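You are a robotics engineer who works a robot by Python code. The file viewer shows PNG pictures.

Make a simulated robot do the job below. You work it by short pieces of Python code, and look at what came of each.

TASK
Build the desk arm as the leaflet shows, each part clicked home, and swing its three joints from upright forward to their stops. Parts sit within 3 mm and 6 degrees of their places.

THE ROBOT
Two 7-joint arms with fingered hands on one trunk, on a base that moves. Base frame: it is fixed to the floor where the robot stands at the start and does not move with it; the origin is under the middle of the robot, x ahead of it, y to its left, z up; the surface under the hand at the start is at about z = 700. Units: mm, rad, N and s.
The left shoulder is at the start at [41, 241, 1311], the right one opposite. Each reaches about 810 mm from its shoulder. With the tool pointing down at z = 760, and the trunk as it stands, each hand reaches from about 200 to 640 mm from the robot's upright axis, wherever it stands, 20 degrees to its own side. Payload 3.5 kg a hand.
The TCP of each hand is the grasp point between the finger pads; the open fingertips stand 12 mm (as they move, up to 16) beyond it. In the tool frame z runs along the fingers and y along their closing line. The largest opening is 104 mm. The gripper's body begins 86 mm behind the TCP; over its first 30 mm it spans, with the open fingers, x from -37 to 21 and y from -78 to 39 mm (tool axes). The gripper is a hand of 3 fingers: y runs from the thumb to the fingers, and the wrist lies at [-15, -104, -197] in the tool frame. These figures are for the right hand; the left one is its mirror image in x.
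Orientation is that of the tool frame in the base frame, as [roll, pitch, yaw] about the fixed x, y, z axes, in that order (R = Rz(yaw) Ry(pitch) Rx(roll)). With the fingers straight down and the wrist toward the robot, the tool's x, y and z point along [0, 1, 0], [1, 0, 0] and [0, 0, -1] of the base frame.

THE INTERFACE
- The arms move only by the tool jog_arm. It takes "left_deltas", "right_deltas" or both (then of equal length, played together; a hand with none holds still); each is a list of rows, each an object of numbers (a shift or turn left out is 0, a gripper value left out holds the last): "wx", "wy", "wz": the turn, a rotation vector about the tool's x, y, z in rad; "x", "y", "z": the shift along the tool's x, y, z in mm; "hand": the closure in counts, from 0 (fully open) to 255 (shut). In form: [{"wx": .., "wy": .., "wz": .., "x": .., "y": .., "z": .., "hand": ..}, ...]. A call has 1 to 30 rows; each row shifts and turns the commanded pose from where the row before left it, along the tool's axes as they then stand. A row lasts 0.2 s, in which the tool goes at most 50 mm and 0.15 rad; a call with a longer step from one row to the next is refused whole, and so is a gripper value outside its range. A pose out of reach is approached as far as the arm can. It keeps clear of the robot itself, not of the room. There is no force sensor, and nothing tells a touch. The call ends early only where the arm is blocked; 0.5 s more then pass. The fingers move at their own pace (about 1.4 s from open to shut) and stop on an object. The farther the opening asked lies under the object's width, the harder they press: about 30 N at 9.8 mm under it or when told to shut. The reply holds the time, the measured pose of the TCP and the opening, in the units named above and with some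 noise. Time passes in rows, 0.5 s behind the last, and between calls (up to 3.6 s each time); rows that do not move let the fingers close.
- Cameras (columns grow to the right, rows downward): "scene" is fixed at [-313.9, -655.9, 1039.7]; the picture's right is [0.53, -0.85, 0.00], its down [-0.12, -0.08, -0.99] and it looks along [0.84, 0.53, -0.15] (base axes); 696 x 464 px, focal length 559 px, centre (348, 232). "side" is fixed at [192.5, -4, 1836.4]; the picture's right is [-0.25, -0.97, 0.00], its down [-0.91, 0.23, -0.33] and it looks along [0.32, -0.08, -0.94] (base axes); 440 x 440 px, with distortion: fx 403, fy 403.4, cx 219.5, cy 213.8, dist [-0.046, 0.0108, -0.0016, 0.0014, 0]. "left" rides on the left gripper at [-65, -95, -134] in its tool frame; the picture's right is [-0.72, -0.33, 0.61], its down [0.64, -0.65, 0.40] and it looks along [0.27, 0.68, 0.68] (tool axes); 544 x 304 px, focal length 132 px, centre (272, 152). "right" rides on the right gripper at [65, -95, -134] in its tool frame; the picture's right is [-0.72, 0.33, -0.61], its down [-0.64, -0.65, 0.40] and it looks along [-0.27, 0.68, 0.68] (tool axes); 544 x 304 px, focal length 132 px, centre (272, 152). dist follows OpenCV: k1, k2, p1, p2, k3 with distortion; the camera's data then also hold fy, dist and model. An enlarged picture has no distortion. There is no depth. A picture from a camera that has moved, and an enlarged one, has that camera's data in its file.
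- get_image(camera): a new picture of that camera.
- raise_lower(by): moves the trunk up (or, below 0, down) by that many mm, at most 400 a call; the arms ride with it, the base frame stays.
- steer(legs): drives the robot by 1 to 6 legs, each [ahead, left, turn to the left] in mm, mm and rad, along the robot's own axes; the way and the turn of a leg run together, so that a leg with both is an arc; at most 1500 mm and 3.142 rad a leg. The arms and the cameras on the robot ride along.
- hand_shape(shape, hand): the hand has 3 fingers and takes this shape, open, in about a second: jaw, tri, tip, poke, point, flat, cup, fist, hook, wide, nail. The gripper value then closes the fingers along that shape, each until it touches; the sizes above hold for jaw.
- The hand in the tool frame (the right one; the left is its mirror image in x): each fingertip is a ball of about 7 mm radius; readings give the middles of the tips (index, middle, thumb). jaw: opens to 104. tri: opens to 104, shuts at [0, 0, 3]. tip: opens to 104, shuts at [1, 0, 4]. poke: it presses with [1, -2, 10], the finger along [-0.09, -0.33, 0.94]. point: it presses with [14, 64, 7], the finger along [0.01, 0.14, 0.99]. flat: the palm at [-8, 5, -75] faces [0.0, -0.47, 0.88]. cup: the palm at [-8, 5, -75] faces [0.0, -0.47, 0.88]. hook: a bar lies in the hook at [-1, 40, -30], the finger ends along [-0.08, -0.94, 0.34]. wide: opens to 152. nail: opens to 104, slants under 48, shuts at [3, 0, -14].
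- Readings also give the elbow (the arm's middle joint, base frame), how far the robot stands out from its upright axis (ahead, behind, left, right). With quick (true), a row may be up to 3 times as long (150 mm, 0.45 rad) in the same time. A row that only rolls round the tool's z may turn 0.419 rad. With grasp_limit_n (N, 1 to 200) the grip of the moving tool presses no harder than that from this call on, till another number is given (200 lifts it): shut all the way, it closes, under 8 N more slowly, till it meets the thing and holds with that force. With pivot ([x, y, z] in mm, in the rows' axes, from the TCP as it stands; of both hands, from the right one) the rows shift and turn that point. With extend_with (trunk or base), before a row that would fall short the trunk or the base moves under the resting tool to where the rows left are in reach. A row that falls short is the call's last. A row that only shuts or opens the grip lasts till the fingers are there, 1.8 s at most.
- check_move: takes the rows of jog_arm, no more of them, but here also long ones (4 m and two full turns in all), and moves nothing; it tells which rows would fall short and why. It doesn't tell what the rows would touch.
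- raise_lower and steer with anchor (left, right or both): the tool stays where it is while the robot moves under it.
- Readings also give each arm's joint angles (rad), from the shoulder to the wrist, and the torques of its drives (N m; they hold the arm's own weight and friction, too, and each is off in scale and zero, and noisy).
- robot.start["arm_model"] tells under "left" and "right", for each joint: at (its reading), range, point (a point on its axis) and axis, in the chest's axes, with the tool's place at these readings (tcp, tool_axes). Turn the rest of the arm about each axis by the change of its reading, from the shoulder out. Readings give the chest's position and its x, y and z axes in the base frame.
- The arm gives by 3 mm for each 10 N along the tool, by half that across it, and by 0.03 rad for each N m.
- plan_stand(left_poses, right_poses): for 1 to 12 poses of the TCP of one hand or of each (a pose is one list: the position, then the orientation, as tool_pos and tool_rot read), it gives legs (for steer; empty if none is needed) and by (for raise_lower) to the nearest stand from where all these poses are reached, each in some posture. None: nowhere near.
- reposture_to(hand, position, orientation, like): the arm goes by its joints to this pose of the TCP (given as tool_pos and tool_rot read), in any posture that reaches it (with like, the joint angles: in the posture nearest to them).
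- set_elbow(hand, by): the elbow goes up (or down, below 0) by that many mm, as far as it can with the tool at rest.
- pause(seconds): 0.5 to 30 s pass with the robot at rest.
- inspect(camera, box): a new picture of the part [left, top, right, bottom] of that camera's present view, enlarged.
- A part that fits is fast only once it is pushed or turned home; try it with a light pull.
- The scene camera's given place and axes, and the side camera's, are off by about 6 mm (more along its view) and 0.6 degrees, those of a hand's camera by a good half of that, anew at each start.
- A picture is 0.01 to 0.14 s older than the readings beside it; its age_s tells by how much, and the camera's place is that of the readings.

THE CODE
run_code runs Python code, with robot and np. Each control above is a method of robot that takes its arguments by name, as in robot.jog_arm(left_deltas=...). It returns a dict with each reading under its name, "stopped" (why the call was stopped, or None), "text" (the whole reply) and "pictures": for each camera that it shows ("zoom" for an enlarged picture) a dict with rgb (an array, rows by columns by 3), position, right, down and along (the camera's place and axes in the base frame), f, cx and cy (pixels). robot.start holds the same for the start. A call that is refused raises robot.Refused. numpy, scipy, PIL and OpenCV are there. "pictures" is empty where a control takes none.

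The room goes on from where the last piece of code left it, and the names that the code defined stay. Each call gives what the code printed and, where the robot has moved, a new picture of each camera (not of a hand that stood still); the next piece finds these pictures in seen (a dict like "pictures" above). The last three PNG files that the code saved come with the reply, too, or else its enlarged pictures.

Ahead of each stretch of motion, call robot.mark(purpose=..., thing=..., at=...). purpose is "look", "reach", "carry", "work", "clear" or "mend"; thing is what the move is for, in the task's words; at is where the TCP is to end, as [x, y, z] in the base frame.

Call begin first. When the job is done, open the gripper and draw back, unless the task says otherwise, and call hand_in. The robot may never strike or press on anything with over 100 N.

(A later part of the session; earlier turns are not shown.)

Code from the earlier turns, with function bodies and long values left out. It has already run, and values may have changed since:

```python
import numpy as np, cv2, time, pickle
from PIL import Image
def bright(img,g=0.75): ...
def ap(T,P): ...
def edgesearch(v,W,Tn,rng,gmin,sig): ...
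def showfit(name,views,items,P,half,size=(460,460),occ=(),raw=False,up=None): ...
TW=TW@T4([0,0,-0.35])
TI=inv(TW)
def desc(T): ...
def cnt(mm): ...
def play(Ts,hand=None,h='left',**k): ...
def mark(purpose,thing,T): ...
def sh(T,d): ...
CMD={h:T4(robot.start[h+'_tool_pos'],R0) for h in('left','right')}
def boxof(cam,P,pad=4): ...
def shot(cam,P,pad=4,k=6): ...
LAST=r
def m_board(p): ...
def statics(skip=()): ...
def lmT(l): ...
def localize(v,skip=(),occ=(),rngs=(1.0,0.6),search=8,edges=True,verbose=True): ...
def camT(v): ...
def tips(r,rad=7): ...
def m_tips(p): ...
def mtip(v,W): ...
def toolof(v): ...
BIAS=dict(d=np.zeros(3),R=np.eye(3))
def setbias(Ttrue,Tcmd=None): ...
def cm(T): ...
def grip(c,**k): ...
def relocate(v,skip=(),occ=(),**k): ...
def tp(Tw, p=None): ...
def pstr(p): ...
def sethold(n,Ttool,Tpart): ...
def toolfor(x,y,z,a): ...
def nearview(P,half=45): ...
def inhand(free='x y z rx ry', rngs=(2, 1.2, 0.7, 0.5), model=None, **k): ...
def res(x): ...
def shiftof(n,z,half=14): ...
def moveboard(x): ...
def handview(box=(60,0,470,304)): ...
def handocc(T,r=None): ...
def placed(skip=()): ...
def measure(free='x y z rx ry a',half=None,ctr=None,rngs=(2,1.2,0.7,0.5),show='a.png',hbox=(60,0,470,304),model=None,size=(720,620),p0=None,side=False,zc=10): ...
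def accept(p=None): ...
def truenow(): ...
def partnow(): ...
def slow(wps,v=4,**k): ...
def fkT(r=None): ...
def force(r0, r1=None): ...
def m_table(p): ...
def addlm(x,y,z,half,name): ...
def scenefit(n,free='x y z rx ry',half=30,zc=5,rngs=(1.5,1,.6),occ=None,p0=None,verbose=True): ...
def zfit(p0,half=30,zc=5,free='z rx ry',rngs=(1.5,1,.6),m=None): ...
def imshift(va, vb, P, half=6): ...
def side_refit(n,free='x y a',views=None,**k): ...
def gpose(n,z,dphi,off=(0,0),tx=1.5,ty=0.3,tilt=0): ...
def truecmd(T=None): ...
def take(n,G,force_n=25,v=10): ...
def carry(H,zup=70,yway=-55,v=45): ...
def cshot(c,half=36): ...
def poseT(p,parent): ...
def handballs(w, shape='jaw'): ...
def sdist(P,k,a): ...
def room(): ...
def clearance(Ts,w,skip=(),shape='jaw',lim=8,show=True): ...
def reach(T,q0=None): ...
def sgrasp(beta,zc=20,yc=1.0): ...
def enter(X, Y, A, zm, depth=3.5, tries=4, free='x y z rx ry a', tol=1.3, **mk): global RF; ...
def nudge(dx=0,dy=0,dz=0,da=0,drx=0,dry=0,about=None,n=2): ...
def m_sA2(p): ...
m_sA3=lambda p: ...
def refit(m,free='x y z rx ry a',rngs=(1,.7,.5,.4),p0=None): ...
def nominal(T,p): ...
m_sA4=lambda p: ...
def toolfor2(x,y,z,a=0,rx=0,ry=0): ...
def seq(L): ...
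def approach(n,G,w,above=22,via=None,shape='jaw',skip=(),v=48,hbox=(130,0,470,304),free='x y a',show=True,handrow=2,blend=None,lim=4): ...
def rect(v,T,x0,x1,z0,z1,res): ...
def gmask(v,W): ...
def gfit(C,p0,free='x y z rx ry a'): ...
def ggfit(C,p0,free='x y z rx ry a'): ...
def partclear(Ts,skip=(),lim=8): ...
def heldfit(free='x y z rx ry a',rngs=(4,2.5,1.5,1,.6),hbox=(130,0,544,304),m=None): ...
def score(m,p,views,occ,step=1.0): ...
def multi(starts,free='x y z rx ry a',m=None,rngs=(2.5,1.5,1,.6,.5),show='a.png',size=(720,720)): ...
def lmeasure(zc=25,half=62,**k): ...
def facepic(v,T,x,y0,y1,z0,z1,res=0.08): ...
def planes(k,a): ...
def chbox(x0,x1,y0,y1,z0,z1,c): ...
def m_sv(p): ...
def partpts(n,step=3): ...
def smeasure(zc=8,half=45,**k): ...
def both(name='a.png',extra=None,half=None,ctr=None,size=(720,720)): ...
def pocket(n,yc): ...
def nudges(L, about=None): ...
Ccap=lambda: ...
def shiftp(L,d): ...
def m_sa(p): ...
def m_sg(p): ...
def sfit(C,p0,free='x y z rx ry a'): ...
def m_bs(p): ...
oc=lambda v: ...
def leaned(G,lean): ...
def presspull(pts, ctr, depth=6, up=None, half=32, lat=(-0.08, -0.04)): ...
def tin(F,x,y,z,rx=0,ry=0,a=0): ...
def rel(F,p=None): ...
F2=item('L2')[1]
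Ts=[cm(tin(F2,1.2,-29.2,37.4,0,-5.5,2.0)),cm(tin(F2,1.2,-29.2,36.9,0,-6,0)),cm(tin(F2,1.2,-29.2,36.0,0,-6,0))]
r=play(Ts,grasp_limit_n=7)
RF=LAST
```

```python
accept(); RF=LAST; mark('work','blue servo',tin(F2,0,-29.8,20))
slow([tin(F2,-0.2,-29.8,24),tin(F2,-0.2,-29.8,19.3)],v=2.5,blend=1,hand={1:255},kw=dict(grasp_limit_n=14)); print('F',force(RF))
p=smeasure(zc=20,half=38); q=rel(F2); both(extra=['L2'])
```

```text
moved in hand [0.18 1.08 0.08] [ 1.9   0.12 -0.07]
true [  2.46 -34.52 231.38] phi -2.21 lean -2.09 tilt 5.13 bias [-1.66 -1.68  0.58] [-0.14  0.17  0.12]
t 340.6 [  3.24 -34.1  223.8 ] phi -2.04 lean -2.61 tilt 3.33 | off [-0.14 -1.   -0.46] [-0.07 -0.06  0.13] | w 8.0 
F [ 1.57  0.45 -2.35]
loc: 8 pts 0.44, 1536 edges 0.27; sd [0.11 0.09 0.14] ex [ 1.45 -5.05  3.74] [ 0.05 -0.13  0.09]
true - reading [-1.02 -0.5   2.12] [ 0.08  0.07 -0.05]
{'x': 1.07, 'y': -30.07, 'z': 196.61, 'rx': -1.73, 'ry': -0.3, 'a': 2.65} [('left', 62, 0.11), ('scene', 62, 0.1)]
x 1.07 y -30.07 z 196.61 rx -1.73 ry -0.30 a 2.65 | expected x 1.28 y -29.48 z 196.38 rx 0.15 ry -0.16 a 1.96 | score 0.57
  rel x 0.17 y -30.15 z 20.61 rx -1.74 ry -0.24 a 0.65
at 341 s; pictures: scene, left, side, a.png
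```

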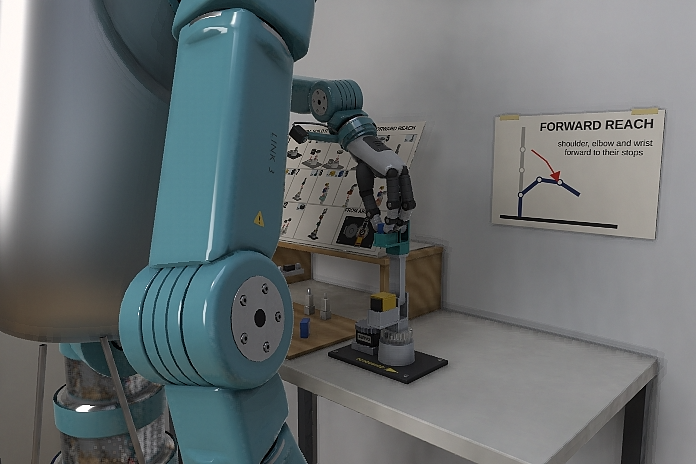

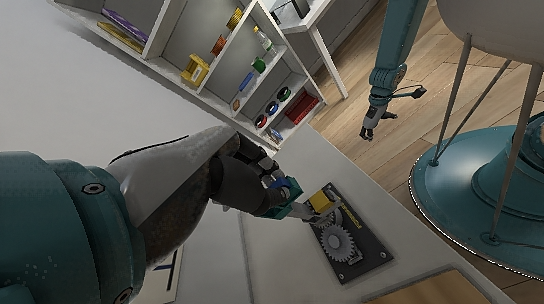

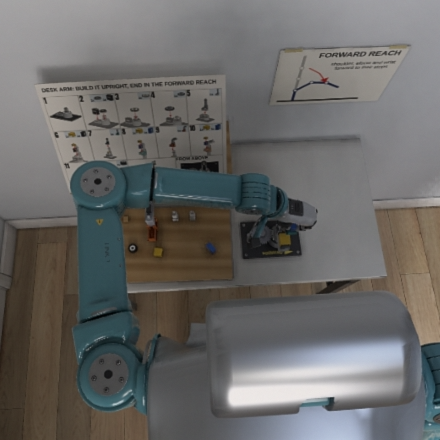

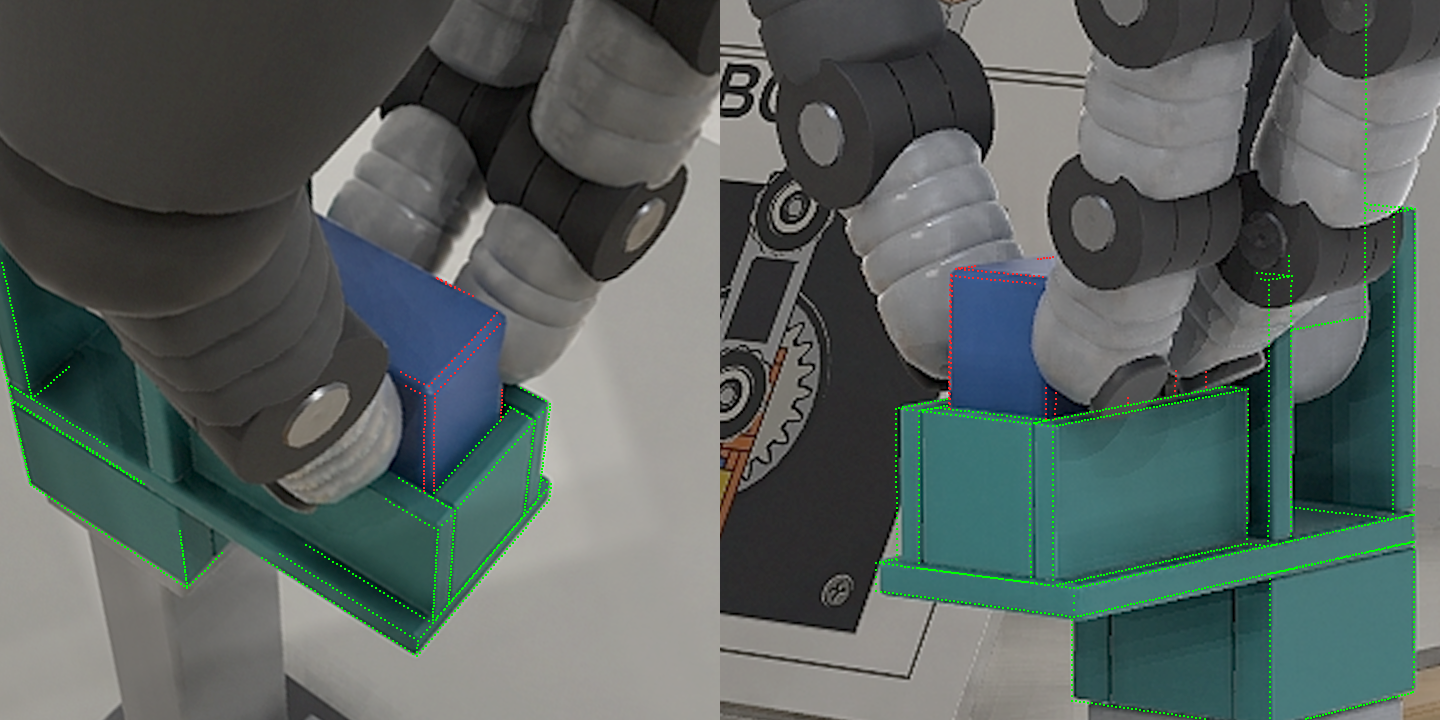

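```python
ptsb=[ap(TI@F2,[-7,-43.5,49.5]),ap(TI@F2,[-7,-43.5,42]),ap(TI@F2,[10.4,-47.3,35])]
CC=presspull(ptsb,[0,-30,215],depth=5.5,up=3.4,half=30,lat=(-0.12,-0.04))
p=smeasure(zc=20,half=38); q=rel(F2); showfit('a.png',list(CC),[],ap(TW,[0,-32,218]),24,(500,560))
```

```text
t 341.3 [  3.01 -33.43 224.1 ] phi -2.17 lean -2.72 tilt 3.56 | off [ 0.3  -0.11  5.34] [ 0.15 -0.18  0.  ] | w 8.1 
  press F [-3.01 -0.73 -7.08] [(array([-0.37, -1.17]), 0.97), (array([-0.5 , -1.14]), 0.96), (array([-2.89,  0.14]), 0.89)]
t 342.0 [  2.35 -33.15 224.6 ] phi -2.24 lean -2.38 tilt 3.15 | off [-1.03 -0.05 -3.06] [-0.24  0.18 -0.09] | w 8.0 
  pull F [-5.48 -0.09  7.29] [(array([0.01, 0.79]), 0.96), (array([-0.02,  0.96]), 0.97), (array([0.1 , 0.52]), 0.93)]
loc: 8 pts 0.29, 1523 edges 0.27; sd [0.1  0.08 0.14] ex [ 1.41 -4.63  3.69] [ 0.11 -0.07  0.1 ]
true - reading [-0.42 -1.44  0.95] [ 0.14 -0.04  0.11]
{'x': 1.37, 'y': -30.34, 'z': 196.43, 'rx': -2.24, 'ry': -2.34, 'a': 3.12} [('left', 49, 0.14), ('scene', 53, 0.07)]
x 1.37 y -30.34 z 196.43 rx -2.24 ry -2.34 a 3.12 | expected x 0.93 y -29.52 z 196.01 rx 0.04 ry -0.03 a 1.90 | score 0.57
  rel x 0.46 y -30.42 z 20.43 rx -2.32 ry -2.26 a 1.12
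at 342 s; pictures: scene, side, a.png
```

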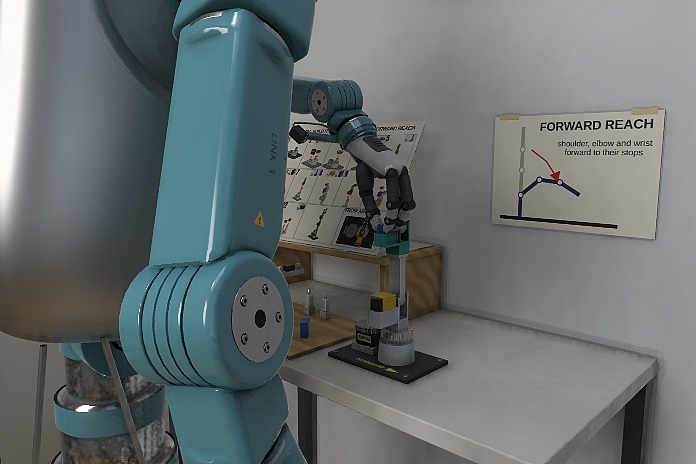

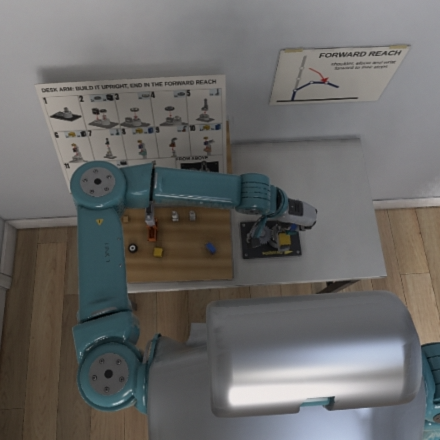

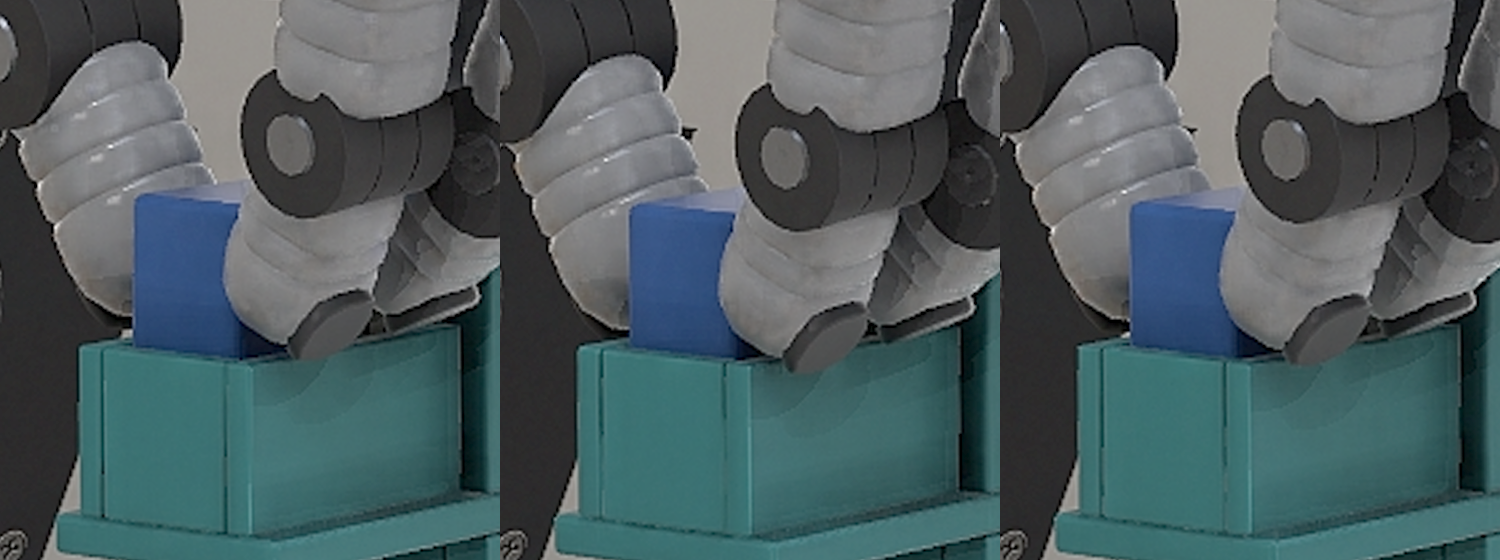

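```python
PP=[ap(F2,[-7,-43.5,49]),ap(F2,[-10.4,-47.3,35.5]),ap(F2,[-13.2,-47.3,19])]
for a,b in((0,1),(1,2),(0,2)): print(a,b,[imshift(CC[a],CC[b],q_,3) for q_ in PP])
r0=LAST; play([sh(CMD['left'],[1.2,0,-0.3]),sh(CMD['left'],[2.0,0,-0.3])]); C=cshot([0,-30,215],30); print(force(r0),[imshift(CC[2],C,q_,3) for q_ in PP])
showfit('a.png',[CC[2],C],[],ap(TW,[0,-32,218]),24,(600,600))
```

```text
0 1 [(array([-0.37, -1.19]), 0.97), (array([-0.15, -0.06]), 0.99), (array([-0.04, -0.05]), 0.99)]
1 2 [(array([0.01, 0.78]), 0.94), (array([0.02, 0.08]), 0.99), (array([0.06, 0.2 ]), 0.99)]
0 2 [(array([-0.39, -0.51]), 0.97), (array([-0.13,  0.03]), 0.99), (array([-0.  ,  0.08]), 0.99)]
t 342.7 [  2.78 -33.79 223.8 ] phi -2.07 lean -2.32 tilt 3.27 | off [-2.6  -0.68 -3.56] [-0.12  0.23  0.08] | w 7.6 
[ 7.63  0.74 -1.03] [(array([0.18, 0.26]), 0.97), (array([0.17, 0.01]), 0.99), (array([0.06, 0.1 ]), 0.99)]
at 343 s; pictures: scene, side, a.png
```

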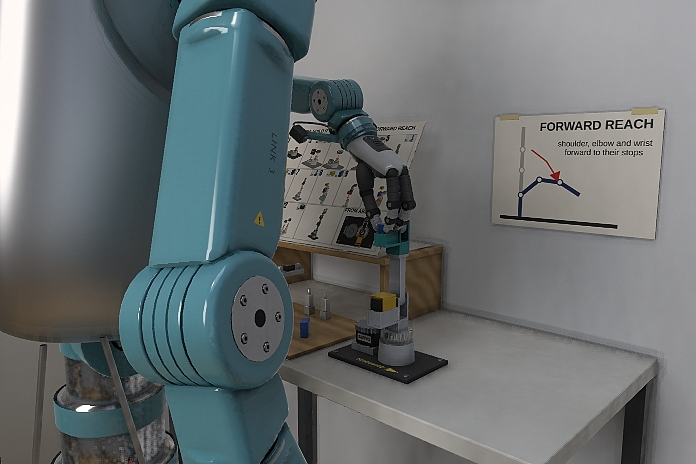

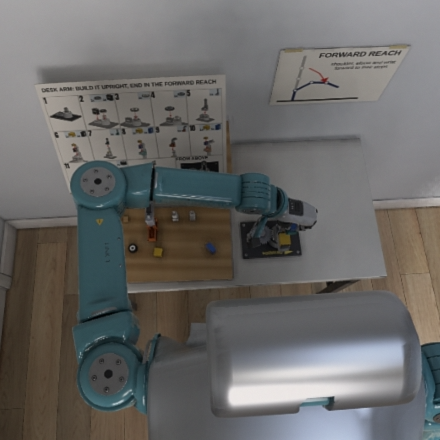

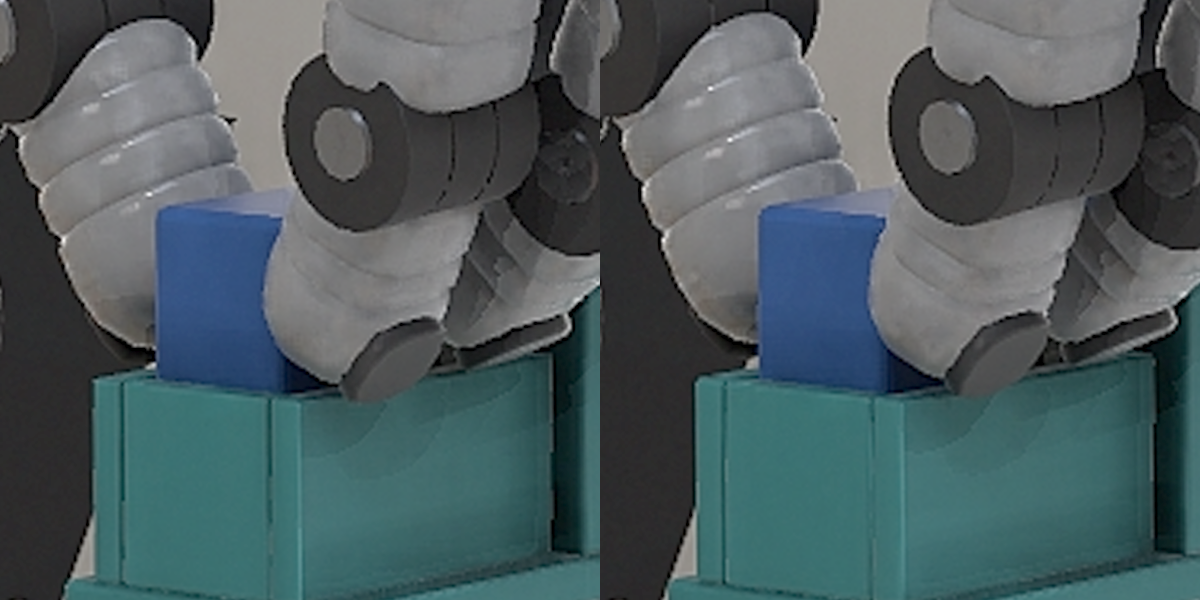

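```python
Cp=C; play([sh(CMD['left'],[-0.8,0,-1.5]),sh(CMD['left'],[-1.0,0,-2.8])]); C=cshot([0,-30,215],30); print(force(RF),[imshift(Cp,C,q_,3) for q_ in PP])
mark('clear','blue servo',sh(truecmd(),[0,0,25]))
play([CMD['left'],CMD['left'],sh(CMD['left'],[0,0,1])],hand={0:cnt(27)},grasp_limit_n=30); Cr=cshot([0,-30,215],30); print('released',[imshift(C,Cr,q_,3) for q_ in PP],'vs pressed',imshift(CC[1],Cr,PP[0],3))
p=smeasure(zc=20,half=38); q=rel(F2); both(extra=['L2'])
```

```text
t 343.2 [  2.66 -33.71 223.4 ] phi -2.15 lean -2.61 tilt 3.38 | off [-1.72 -0.6  -1.16] [-0.01 -0.06  0.01] | w 7.6 
[0.86 1.95 0.3 ] [(array([ 0.03, -0.21]), 0.98), (array([-0.01, -0.01]), 1.0), (array([0.01, 0.02]), 1.0)]
t 344.9 [  2.62 -33.51 223.6 ] phi -2.25 lean -2.44 tilt 3.21 | off [-1.76 -0.4  -1.96] [-0.18  0.12 -0.09] | w 26.9 
released [None, (array([-0.13, -0.07]), 0.98), (array([-0.03, -0.06]), 0.99)] vs pressed None
loc: 8 pts 0.38, 1442 edges 0.29; sd [0.11 0.1  0.15] ex [ 1.55 -4.18  3.7 ] [ 0.07 -0.01  0.14]
true - reading [-0.46 -0.67  1.86] [ 0.09 -0.01  0.11]
{'x': 1.04, 'y': -29.68, 'z': 196.17, 'rx': -0.18, 'ry': -0.33, 'a': 1.63} [('left', 96, 0.15), ('scene', 132, 0.09)]
x 1.04 y -29.68 z 196.17 rx -0.18 ry -0.33 a 1.63 | expected x 1.18 y -29.10 z 195.92 rx 0.05 ry -0.07 a 1.90 | score 0.56
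  rel x 0.15 y -29.75 z 20.17 rx -0.19 ry -0.33 a -0.37
at 345 s; pictures: scene, left, side, a.png
```

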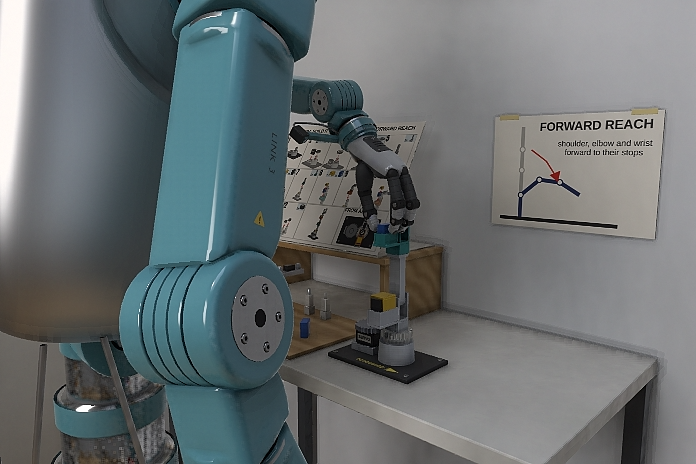

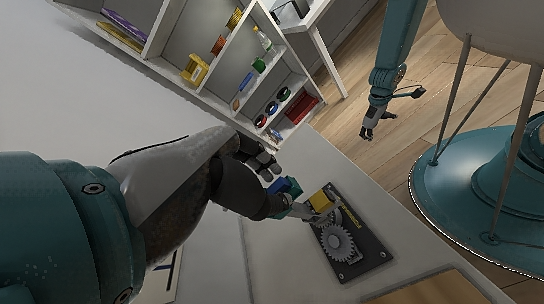

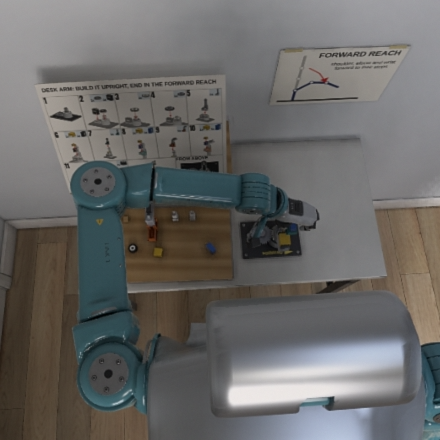

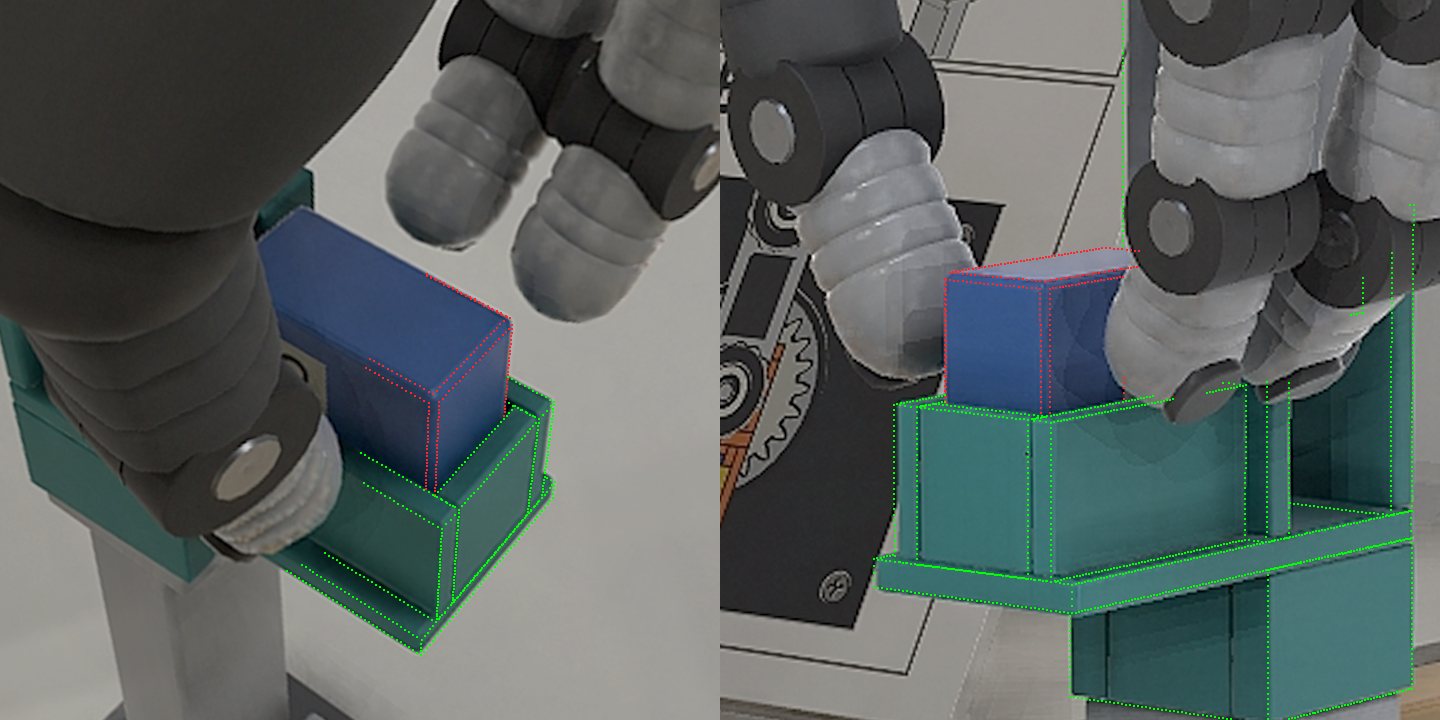

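```python
def edgez(C,A,B,rng=2.0):
    W=np.linspace(A,B,25); Tn=np.tile((B-A)/np.linalg.norm(B-A),(25,1)); q,n,w,g,pxmm=edgesearch(C,W,Tn,rng,1.5,2.0); d=(q-C.proj(W))/pxmm
    return np.round(np.median(d[g]*[1,-1],0),2)
for nm,C_ in zip(['touch','press','pull','pull2','neutral','released'],[CC[0],CC[1],CC[2],Cp,C,Cr]):
    print(nm,'top',edgez(C_,ap(F2,[-6,-43.5,50.3]),ap(F2,[-1,-43.5,50.3]),1.2),'left',edgez(C_,ap(F2,[-6.7,-43.5,40]),ap(F2,[-6.7,-43.5,48]),1.2),'pocket top',edgez(C_,ap(F2,[-6,-47.3,36.4]),ap(F2,[2,-47.3,36.4]),0.8),'pocket left',edgez(C_,ap(F2,[-10.4,-47.3,24]),ap(F2,[-10.4,-47.3,34]),0.8))
ims=[bright(C_.look(ap(F2,[-4,-44,44]),11,(260,400)).img,0.7) for C_ in [CC[0],CC[1],CC[2],Cp,C,Cr]]
im=np.hstack(ims); im[::20,::4]=(255,0,0); Image.fromarray(im).save('a.png')
```

```text
touch top [0.1  0.94] left [ 0.52 -0.  ] pocket top [0.08 0.61] pocket left [ 0.48 -0.  ]
press top [-0.   -0.03] left [ 0.05 -0.  ] pocket top [0.02 0.17] pocket left [ 0.33 -0.  ]
pull top [0.02 0.2 ] left [ 0.08 -0.  ] pocket top [0.08 0.65] pocket left [ 0.34 -0.  ]
pull2 top [0.02 0.21] left [ 0.31 -0.  ] pocket top [0.08 0.69] pocket left [ 0.56 -0.  ]
neutral top [0.02 0.23] left [ 0.3 -0. ] pocket top [0.08 0.67] pocket left [ 0.56 -0.  ]
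released top [0.   0.02] left [ 0.07 -0.  ] pocket top [0.07 0.53] pocket left [ 0.46 -0.  ]
at 345 s; pictures: a.png
```

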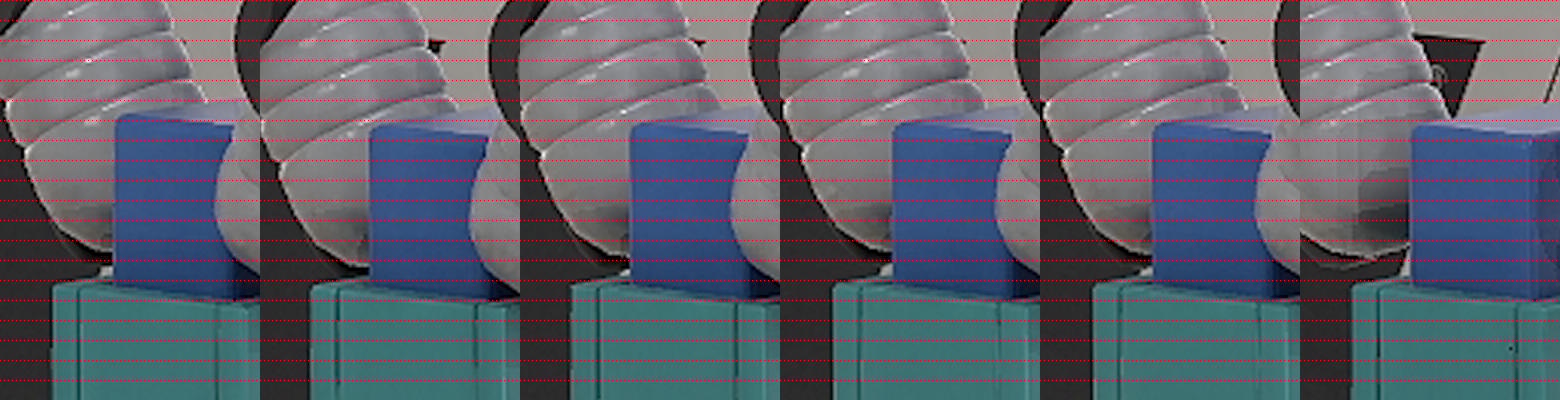

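```python
from PIL import Image
a=robot.get_image(camera='side')['pictures']['side']['rgb']
b=robot.get_image(camera='scene')['pictures']['scene']['rgb']
c=robot.get_image(camera='left')['pictures']['left']['rgb']
Image.fromarray(a).resize((880,880)).save('a.png'); Image.fromarray(b).resize((1392,928)).save('b.png'); Image.fromarray(c).resize((1088,608)).save('c.png')
print(desc(truecmd(CMD['left'])), BIAS)
```

```text
[  2.72 -34.79 226.15] phi -2.04 lean -2.38 tilt 3.25 {'d': array([-1.34,  1.95,  0.58]), 'R': array([[ 1., -0.,  0.],
       [ 0.,  1., -0.],
       [-0.,  0.,  1.]])}
at 345 s; pictures: a.png, b.png, c.png
```

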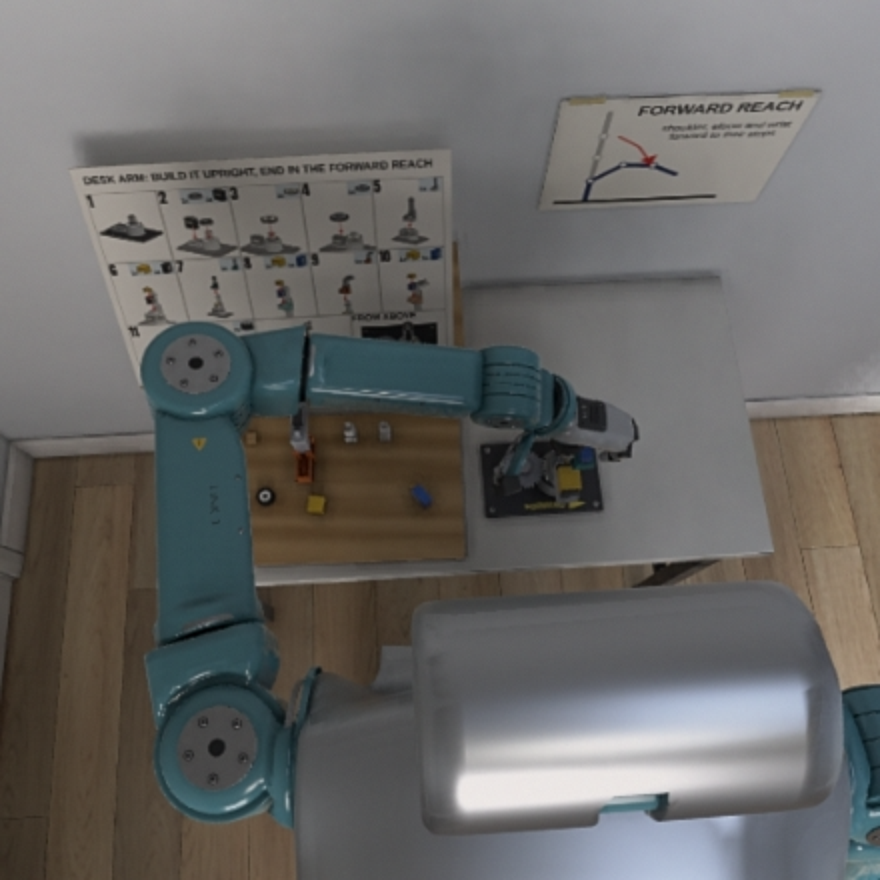

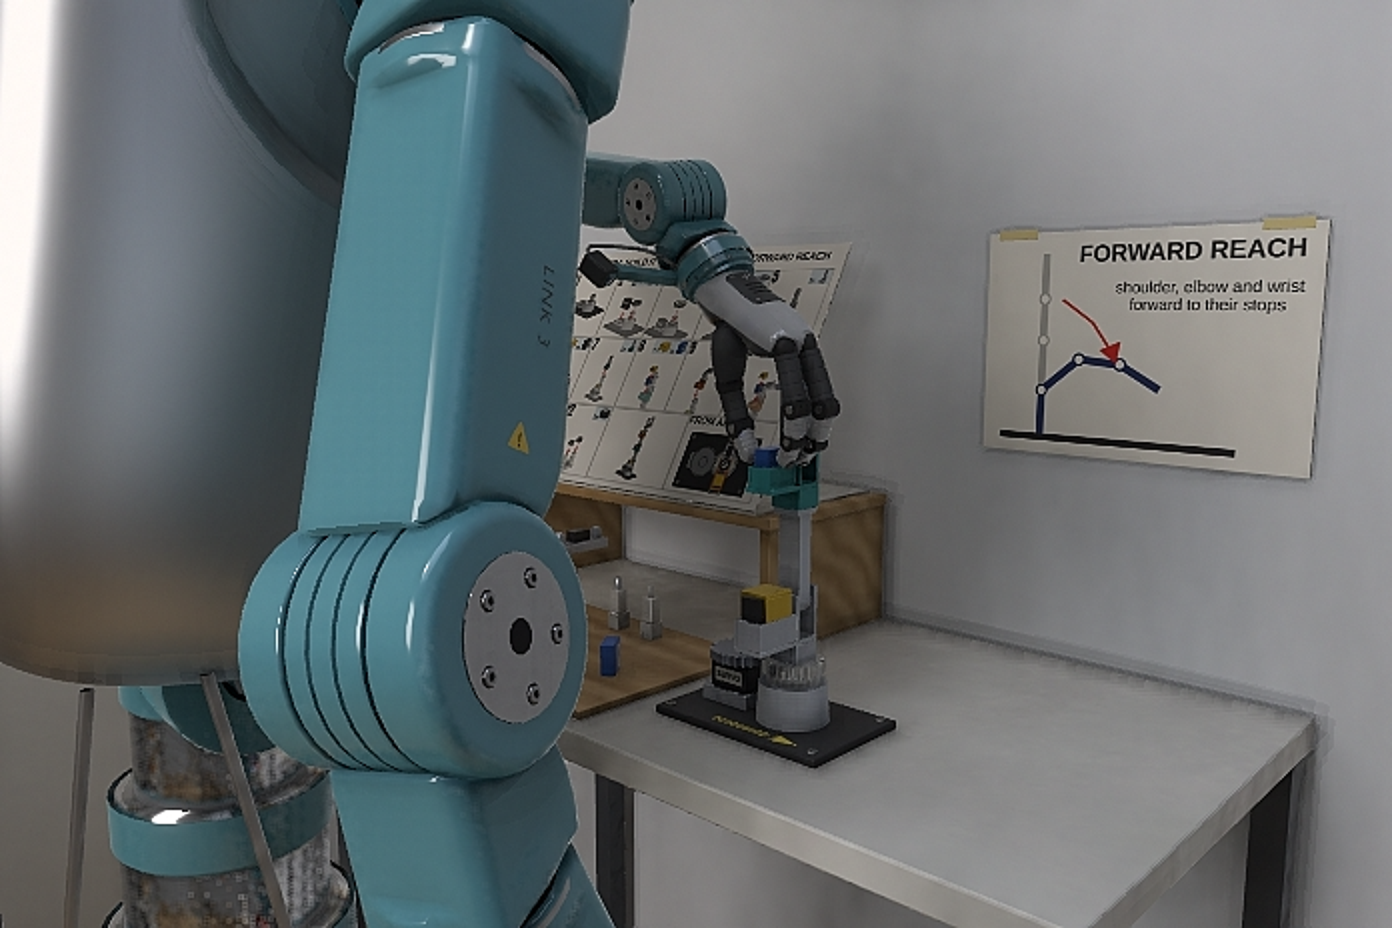

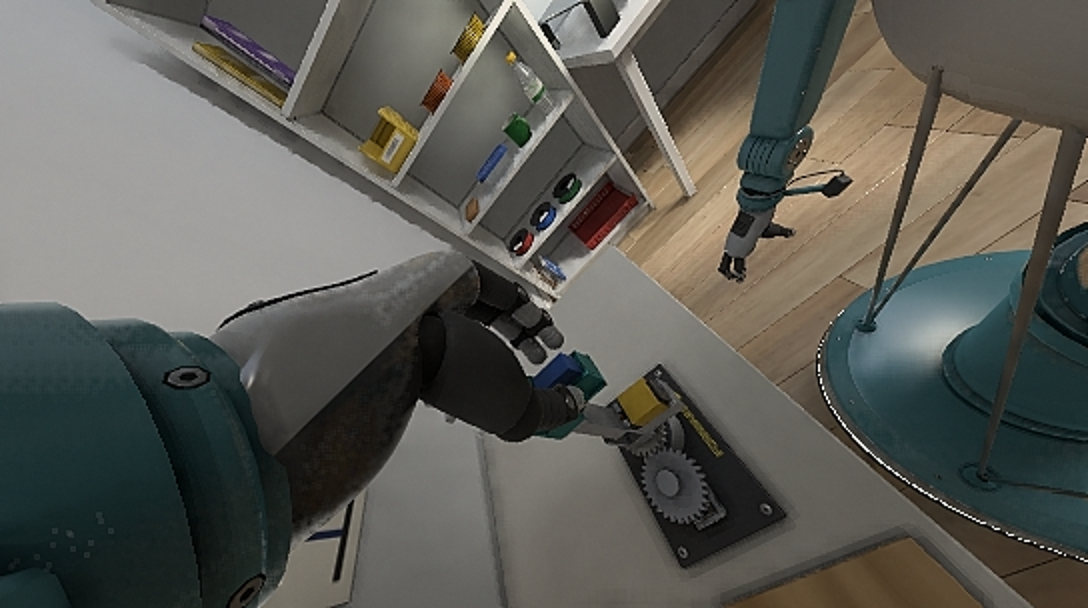

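```python
import linecache
ks=[k for k in linecache.cache if not k.endswith('.py') or 'piece' in k or 'code' in k]
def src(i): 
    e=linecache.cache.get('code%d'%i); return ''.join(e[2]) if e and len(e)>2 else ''
N=max(int(k[4:]) for k in ks if k[4:].isdigit()); print(N)
idx=[i for i in range(N+1) if "'cB'" in src(i)]; print(idx)
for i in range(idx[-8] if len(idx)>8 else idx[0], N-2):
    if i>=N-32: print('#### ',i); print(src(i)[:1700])
```

```text
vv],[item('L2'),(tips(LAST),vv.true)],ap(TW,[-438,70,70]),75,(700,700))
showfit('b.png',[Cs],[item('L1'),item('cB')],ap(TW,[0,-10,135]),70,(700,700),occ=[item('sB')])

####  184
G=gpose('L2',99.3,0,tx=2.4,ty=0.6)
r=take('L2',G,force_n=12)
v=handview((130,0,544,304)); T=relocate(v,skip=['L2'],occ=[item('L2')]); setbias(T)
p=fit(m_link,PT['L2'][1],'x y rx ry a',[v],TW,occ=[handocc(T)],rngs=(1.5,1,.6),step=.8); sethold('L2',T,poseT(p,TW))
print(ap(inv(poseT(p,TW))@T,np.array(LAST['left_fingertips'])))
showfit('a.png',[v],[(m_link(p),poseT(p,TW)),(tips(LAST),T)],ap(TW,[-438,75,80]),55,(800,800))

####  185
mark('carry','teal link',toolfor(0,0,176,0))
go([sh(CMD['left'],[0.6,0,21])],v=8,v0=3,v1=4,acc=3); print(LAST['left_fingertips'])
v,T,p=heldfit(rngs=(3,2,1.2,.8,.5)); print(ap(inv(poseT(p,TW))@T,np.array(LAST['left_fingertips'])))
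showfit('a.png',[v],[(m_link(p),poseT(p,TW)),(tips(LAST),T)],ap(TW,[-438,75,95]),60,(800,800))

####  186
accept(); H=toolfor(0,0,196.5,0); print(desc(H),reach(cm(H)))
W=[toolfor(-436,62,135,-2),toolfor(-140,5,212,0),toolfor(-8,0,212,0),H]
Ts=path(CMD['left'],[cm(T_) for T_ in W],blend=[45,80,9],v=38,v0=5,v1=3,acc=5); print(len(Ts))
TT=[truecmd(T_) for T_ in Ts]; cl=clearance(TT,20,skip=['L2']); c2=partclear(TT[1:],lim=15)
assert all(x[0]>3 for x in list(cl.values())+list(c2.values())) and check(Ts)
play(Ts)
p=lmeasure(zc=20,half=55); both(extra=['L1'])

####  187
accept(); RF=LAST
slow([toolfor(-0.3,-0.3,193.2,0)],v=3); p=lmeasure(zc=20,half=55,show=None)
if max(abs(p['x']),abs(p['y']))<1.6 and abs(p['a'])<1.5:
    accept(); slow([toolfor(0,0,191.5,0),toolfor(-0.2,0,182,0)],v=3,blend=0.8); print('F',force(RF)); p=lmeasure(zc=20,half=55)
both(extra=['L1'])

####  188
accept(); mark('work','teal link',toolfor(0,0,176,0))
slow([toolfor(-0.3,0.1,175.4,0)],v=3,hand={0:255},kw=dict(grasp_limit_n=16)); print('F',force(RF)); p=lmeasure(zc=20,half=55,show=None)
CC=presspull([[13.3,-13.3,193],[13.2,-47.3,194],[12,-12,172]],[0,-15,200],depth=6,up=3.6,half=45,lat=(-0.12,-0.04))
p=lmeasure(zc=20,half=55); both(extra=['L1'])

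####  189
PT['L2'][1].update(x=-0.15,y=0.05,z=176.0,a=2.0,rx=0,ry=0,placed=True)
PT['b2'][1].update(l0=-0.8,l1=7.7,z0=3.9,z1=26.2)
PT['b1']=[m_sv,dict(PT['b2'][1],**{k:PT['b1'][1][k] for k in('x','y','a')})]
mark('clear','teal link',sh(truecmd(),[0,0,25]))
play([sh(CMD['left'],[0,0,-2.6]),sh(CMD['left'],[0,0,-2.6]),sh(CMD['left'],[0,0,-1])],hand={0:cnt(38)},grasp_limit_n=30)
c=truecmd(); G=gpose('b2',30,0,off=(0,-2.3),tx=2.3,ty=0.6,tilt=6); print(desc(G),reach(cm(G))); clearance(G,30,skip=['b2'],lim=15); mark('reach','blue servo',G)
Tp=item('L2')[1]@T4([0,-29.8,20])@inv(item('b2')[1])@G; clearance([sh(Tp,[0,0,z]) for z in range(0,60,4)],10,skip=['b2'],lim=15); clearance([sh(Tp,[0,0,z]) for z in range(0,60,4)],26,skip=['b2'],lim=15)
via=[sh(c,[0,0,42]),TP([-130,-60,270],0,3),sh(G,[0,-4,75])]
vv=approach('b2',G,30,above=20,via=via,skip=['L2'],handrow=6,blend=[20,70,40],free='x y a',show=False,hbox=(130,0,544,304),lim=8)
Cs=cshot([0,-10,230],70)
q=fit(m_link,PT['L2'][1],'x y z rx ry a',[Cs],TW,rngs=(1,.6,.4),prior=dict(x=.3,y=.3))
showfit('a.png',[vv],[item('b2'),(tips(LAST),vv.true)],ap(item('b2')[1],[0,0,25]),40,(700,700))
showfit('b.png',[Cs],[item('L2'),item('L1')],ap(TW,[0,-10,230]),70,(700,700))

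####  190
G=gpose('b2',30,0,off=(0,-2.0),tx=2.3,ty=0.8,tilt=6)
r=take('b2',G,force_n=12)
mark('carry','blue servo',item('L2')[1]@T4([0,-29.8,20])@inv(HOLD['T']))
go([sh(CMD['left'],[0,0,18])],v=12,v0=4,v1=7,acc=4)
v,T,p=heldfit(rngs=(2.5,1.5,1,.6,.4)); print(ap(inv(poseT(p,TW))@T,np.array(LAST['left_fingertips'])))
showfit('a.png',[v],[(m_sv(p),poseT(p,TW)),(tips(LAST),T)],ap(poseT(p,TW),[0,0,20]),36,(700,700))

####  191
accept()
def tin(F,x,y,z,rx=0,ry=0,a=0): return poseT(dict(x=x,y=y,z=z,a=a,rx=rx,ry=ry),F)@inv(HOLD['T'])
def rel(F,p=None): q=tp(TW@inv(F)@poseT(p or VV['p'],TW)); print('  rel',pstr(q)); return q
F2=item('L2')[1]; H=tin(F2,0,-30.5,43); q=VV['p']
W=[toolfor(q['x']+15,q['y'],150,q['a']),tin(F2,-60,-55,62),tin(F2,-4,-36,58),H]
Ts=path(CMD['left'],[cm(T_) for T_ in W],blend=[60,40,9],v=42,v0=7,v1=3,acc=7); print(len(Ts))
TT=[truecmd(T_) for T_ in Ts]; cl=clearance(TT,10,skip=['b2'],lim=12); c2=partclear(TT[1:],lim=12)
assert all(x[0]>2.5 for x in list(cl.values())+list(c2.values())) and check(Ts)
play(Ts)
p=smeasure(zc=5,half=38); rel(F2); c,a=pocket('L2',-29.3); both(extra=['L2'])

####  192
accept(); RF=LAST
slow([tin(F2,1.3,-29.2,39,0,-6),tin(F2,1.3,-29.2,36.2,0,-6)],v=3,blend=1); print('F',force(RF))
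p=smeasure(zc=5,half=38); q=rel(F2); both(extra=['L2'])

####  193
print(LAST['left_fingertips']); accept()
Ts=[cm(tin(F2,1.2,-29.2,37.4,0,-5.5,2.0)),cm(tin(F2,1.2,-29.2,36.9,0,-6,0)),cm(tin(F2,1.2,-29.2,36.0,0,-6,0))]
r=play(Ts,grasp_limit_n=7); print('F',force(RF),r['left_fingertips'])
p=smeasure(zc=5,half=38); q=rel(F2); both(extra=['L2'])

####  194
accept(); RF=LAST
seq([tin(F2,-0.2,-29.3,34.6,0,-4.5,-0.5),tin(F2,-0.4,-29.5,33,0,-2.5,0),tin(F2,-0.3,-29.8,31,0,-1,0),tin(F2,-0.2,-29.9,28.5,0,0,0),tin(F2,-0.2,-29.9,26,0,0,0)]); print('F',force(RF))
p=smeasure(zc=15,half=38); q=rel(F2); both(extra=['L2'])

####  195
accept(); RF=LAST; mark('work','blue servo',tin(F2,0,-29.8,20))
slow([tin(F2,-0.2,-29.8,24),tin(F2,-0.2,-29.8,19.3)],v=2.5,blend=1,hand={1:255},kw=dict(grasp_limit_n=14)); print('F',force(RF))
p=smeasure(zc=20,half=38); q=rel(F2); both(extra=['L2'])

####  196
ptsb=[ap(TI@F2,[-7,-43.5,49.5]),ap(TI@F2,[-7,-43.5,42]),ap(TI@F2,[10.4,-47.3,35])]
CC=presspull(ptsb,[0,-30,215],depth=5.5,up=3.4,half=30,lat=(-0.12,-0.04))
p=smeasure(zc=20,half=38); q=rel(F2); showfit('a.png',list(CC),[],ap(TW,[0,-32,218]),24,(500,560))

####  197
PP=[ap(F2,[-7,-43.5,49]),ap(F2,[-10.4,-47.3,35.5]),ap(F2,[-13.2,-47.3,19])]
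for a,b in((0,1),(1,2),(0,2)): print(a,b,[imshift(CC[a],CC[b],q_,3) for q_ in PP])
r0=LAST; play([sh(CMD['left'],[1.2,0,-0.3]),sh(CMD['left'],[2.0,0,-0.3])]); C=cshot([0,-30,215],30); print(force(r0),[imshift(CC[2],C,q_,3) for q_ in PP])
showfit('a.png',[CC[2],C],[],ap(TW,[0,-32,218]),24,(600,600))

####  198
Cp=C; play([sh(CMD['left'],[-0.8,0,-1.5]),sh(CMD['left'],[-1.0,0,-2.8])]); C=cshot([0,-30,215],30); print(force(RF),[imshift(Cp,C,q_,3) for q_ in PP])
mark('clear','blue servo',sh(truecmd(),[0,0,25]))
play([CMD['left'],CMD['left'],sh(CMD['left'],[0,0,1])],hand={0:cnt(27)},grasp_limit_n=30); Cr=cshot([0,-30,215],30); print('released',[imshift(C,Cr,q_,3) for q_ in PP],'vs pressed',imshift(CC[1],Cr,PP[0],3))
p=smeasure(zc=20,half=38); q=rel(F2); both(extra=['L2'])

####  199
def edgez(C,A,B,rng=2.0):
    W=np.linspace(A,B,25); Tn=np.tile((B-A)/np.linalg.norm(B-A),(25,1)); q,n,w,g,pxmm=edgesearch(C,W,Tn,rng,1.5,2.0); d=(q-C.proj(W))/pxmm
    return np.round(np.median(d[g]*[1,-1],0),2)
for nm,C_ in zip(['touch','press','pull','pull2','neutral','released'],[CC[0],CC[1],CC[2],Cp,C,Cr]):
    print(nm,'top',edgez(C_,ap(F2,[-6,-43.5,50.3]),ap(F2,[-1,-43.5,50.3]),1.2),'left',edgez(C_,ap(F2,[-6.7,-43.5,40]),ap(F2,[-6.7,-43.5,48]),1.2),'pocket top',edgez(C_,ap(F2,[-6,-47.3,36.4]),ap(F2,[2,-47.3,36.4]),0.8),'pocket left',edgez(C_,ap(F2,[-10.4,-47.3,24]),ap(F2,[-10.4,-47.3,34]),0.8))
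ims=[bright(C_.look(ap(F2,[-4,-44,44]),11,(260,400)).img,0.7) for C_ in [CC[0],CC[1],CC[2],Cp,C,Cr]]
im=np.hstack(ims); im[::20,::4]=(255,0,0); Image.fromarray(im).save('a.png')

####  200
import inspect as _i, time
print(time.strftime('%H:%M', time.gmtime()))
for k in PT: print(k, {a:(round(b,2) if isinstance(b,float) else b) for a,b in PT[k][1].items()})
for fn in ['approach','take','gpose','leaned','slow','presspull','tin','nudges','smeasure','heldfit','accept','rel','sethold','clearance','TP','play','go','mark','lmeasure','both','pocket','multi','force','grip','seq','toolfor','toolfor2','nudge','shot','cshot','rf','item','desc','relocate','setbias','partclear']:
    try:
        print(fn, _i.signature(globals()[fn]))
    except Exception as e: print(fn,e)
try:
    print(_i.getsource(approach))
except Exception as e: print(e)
at 345 s; pictures: none, as the robot has not moved
```

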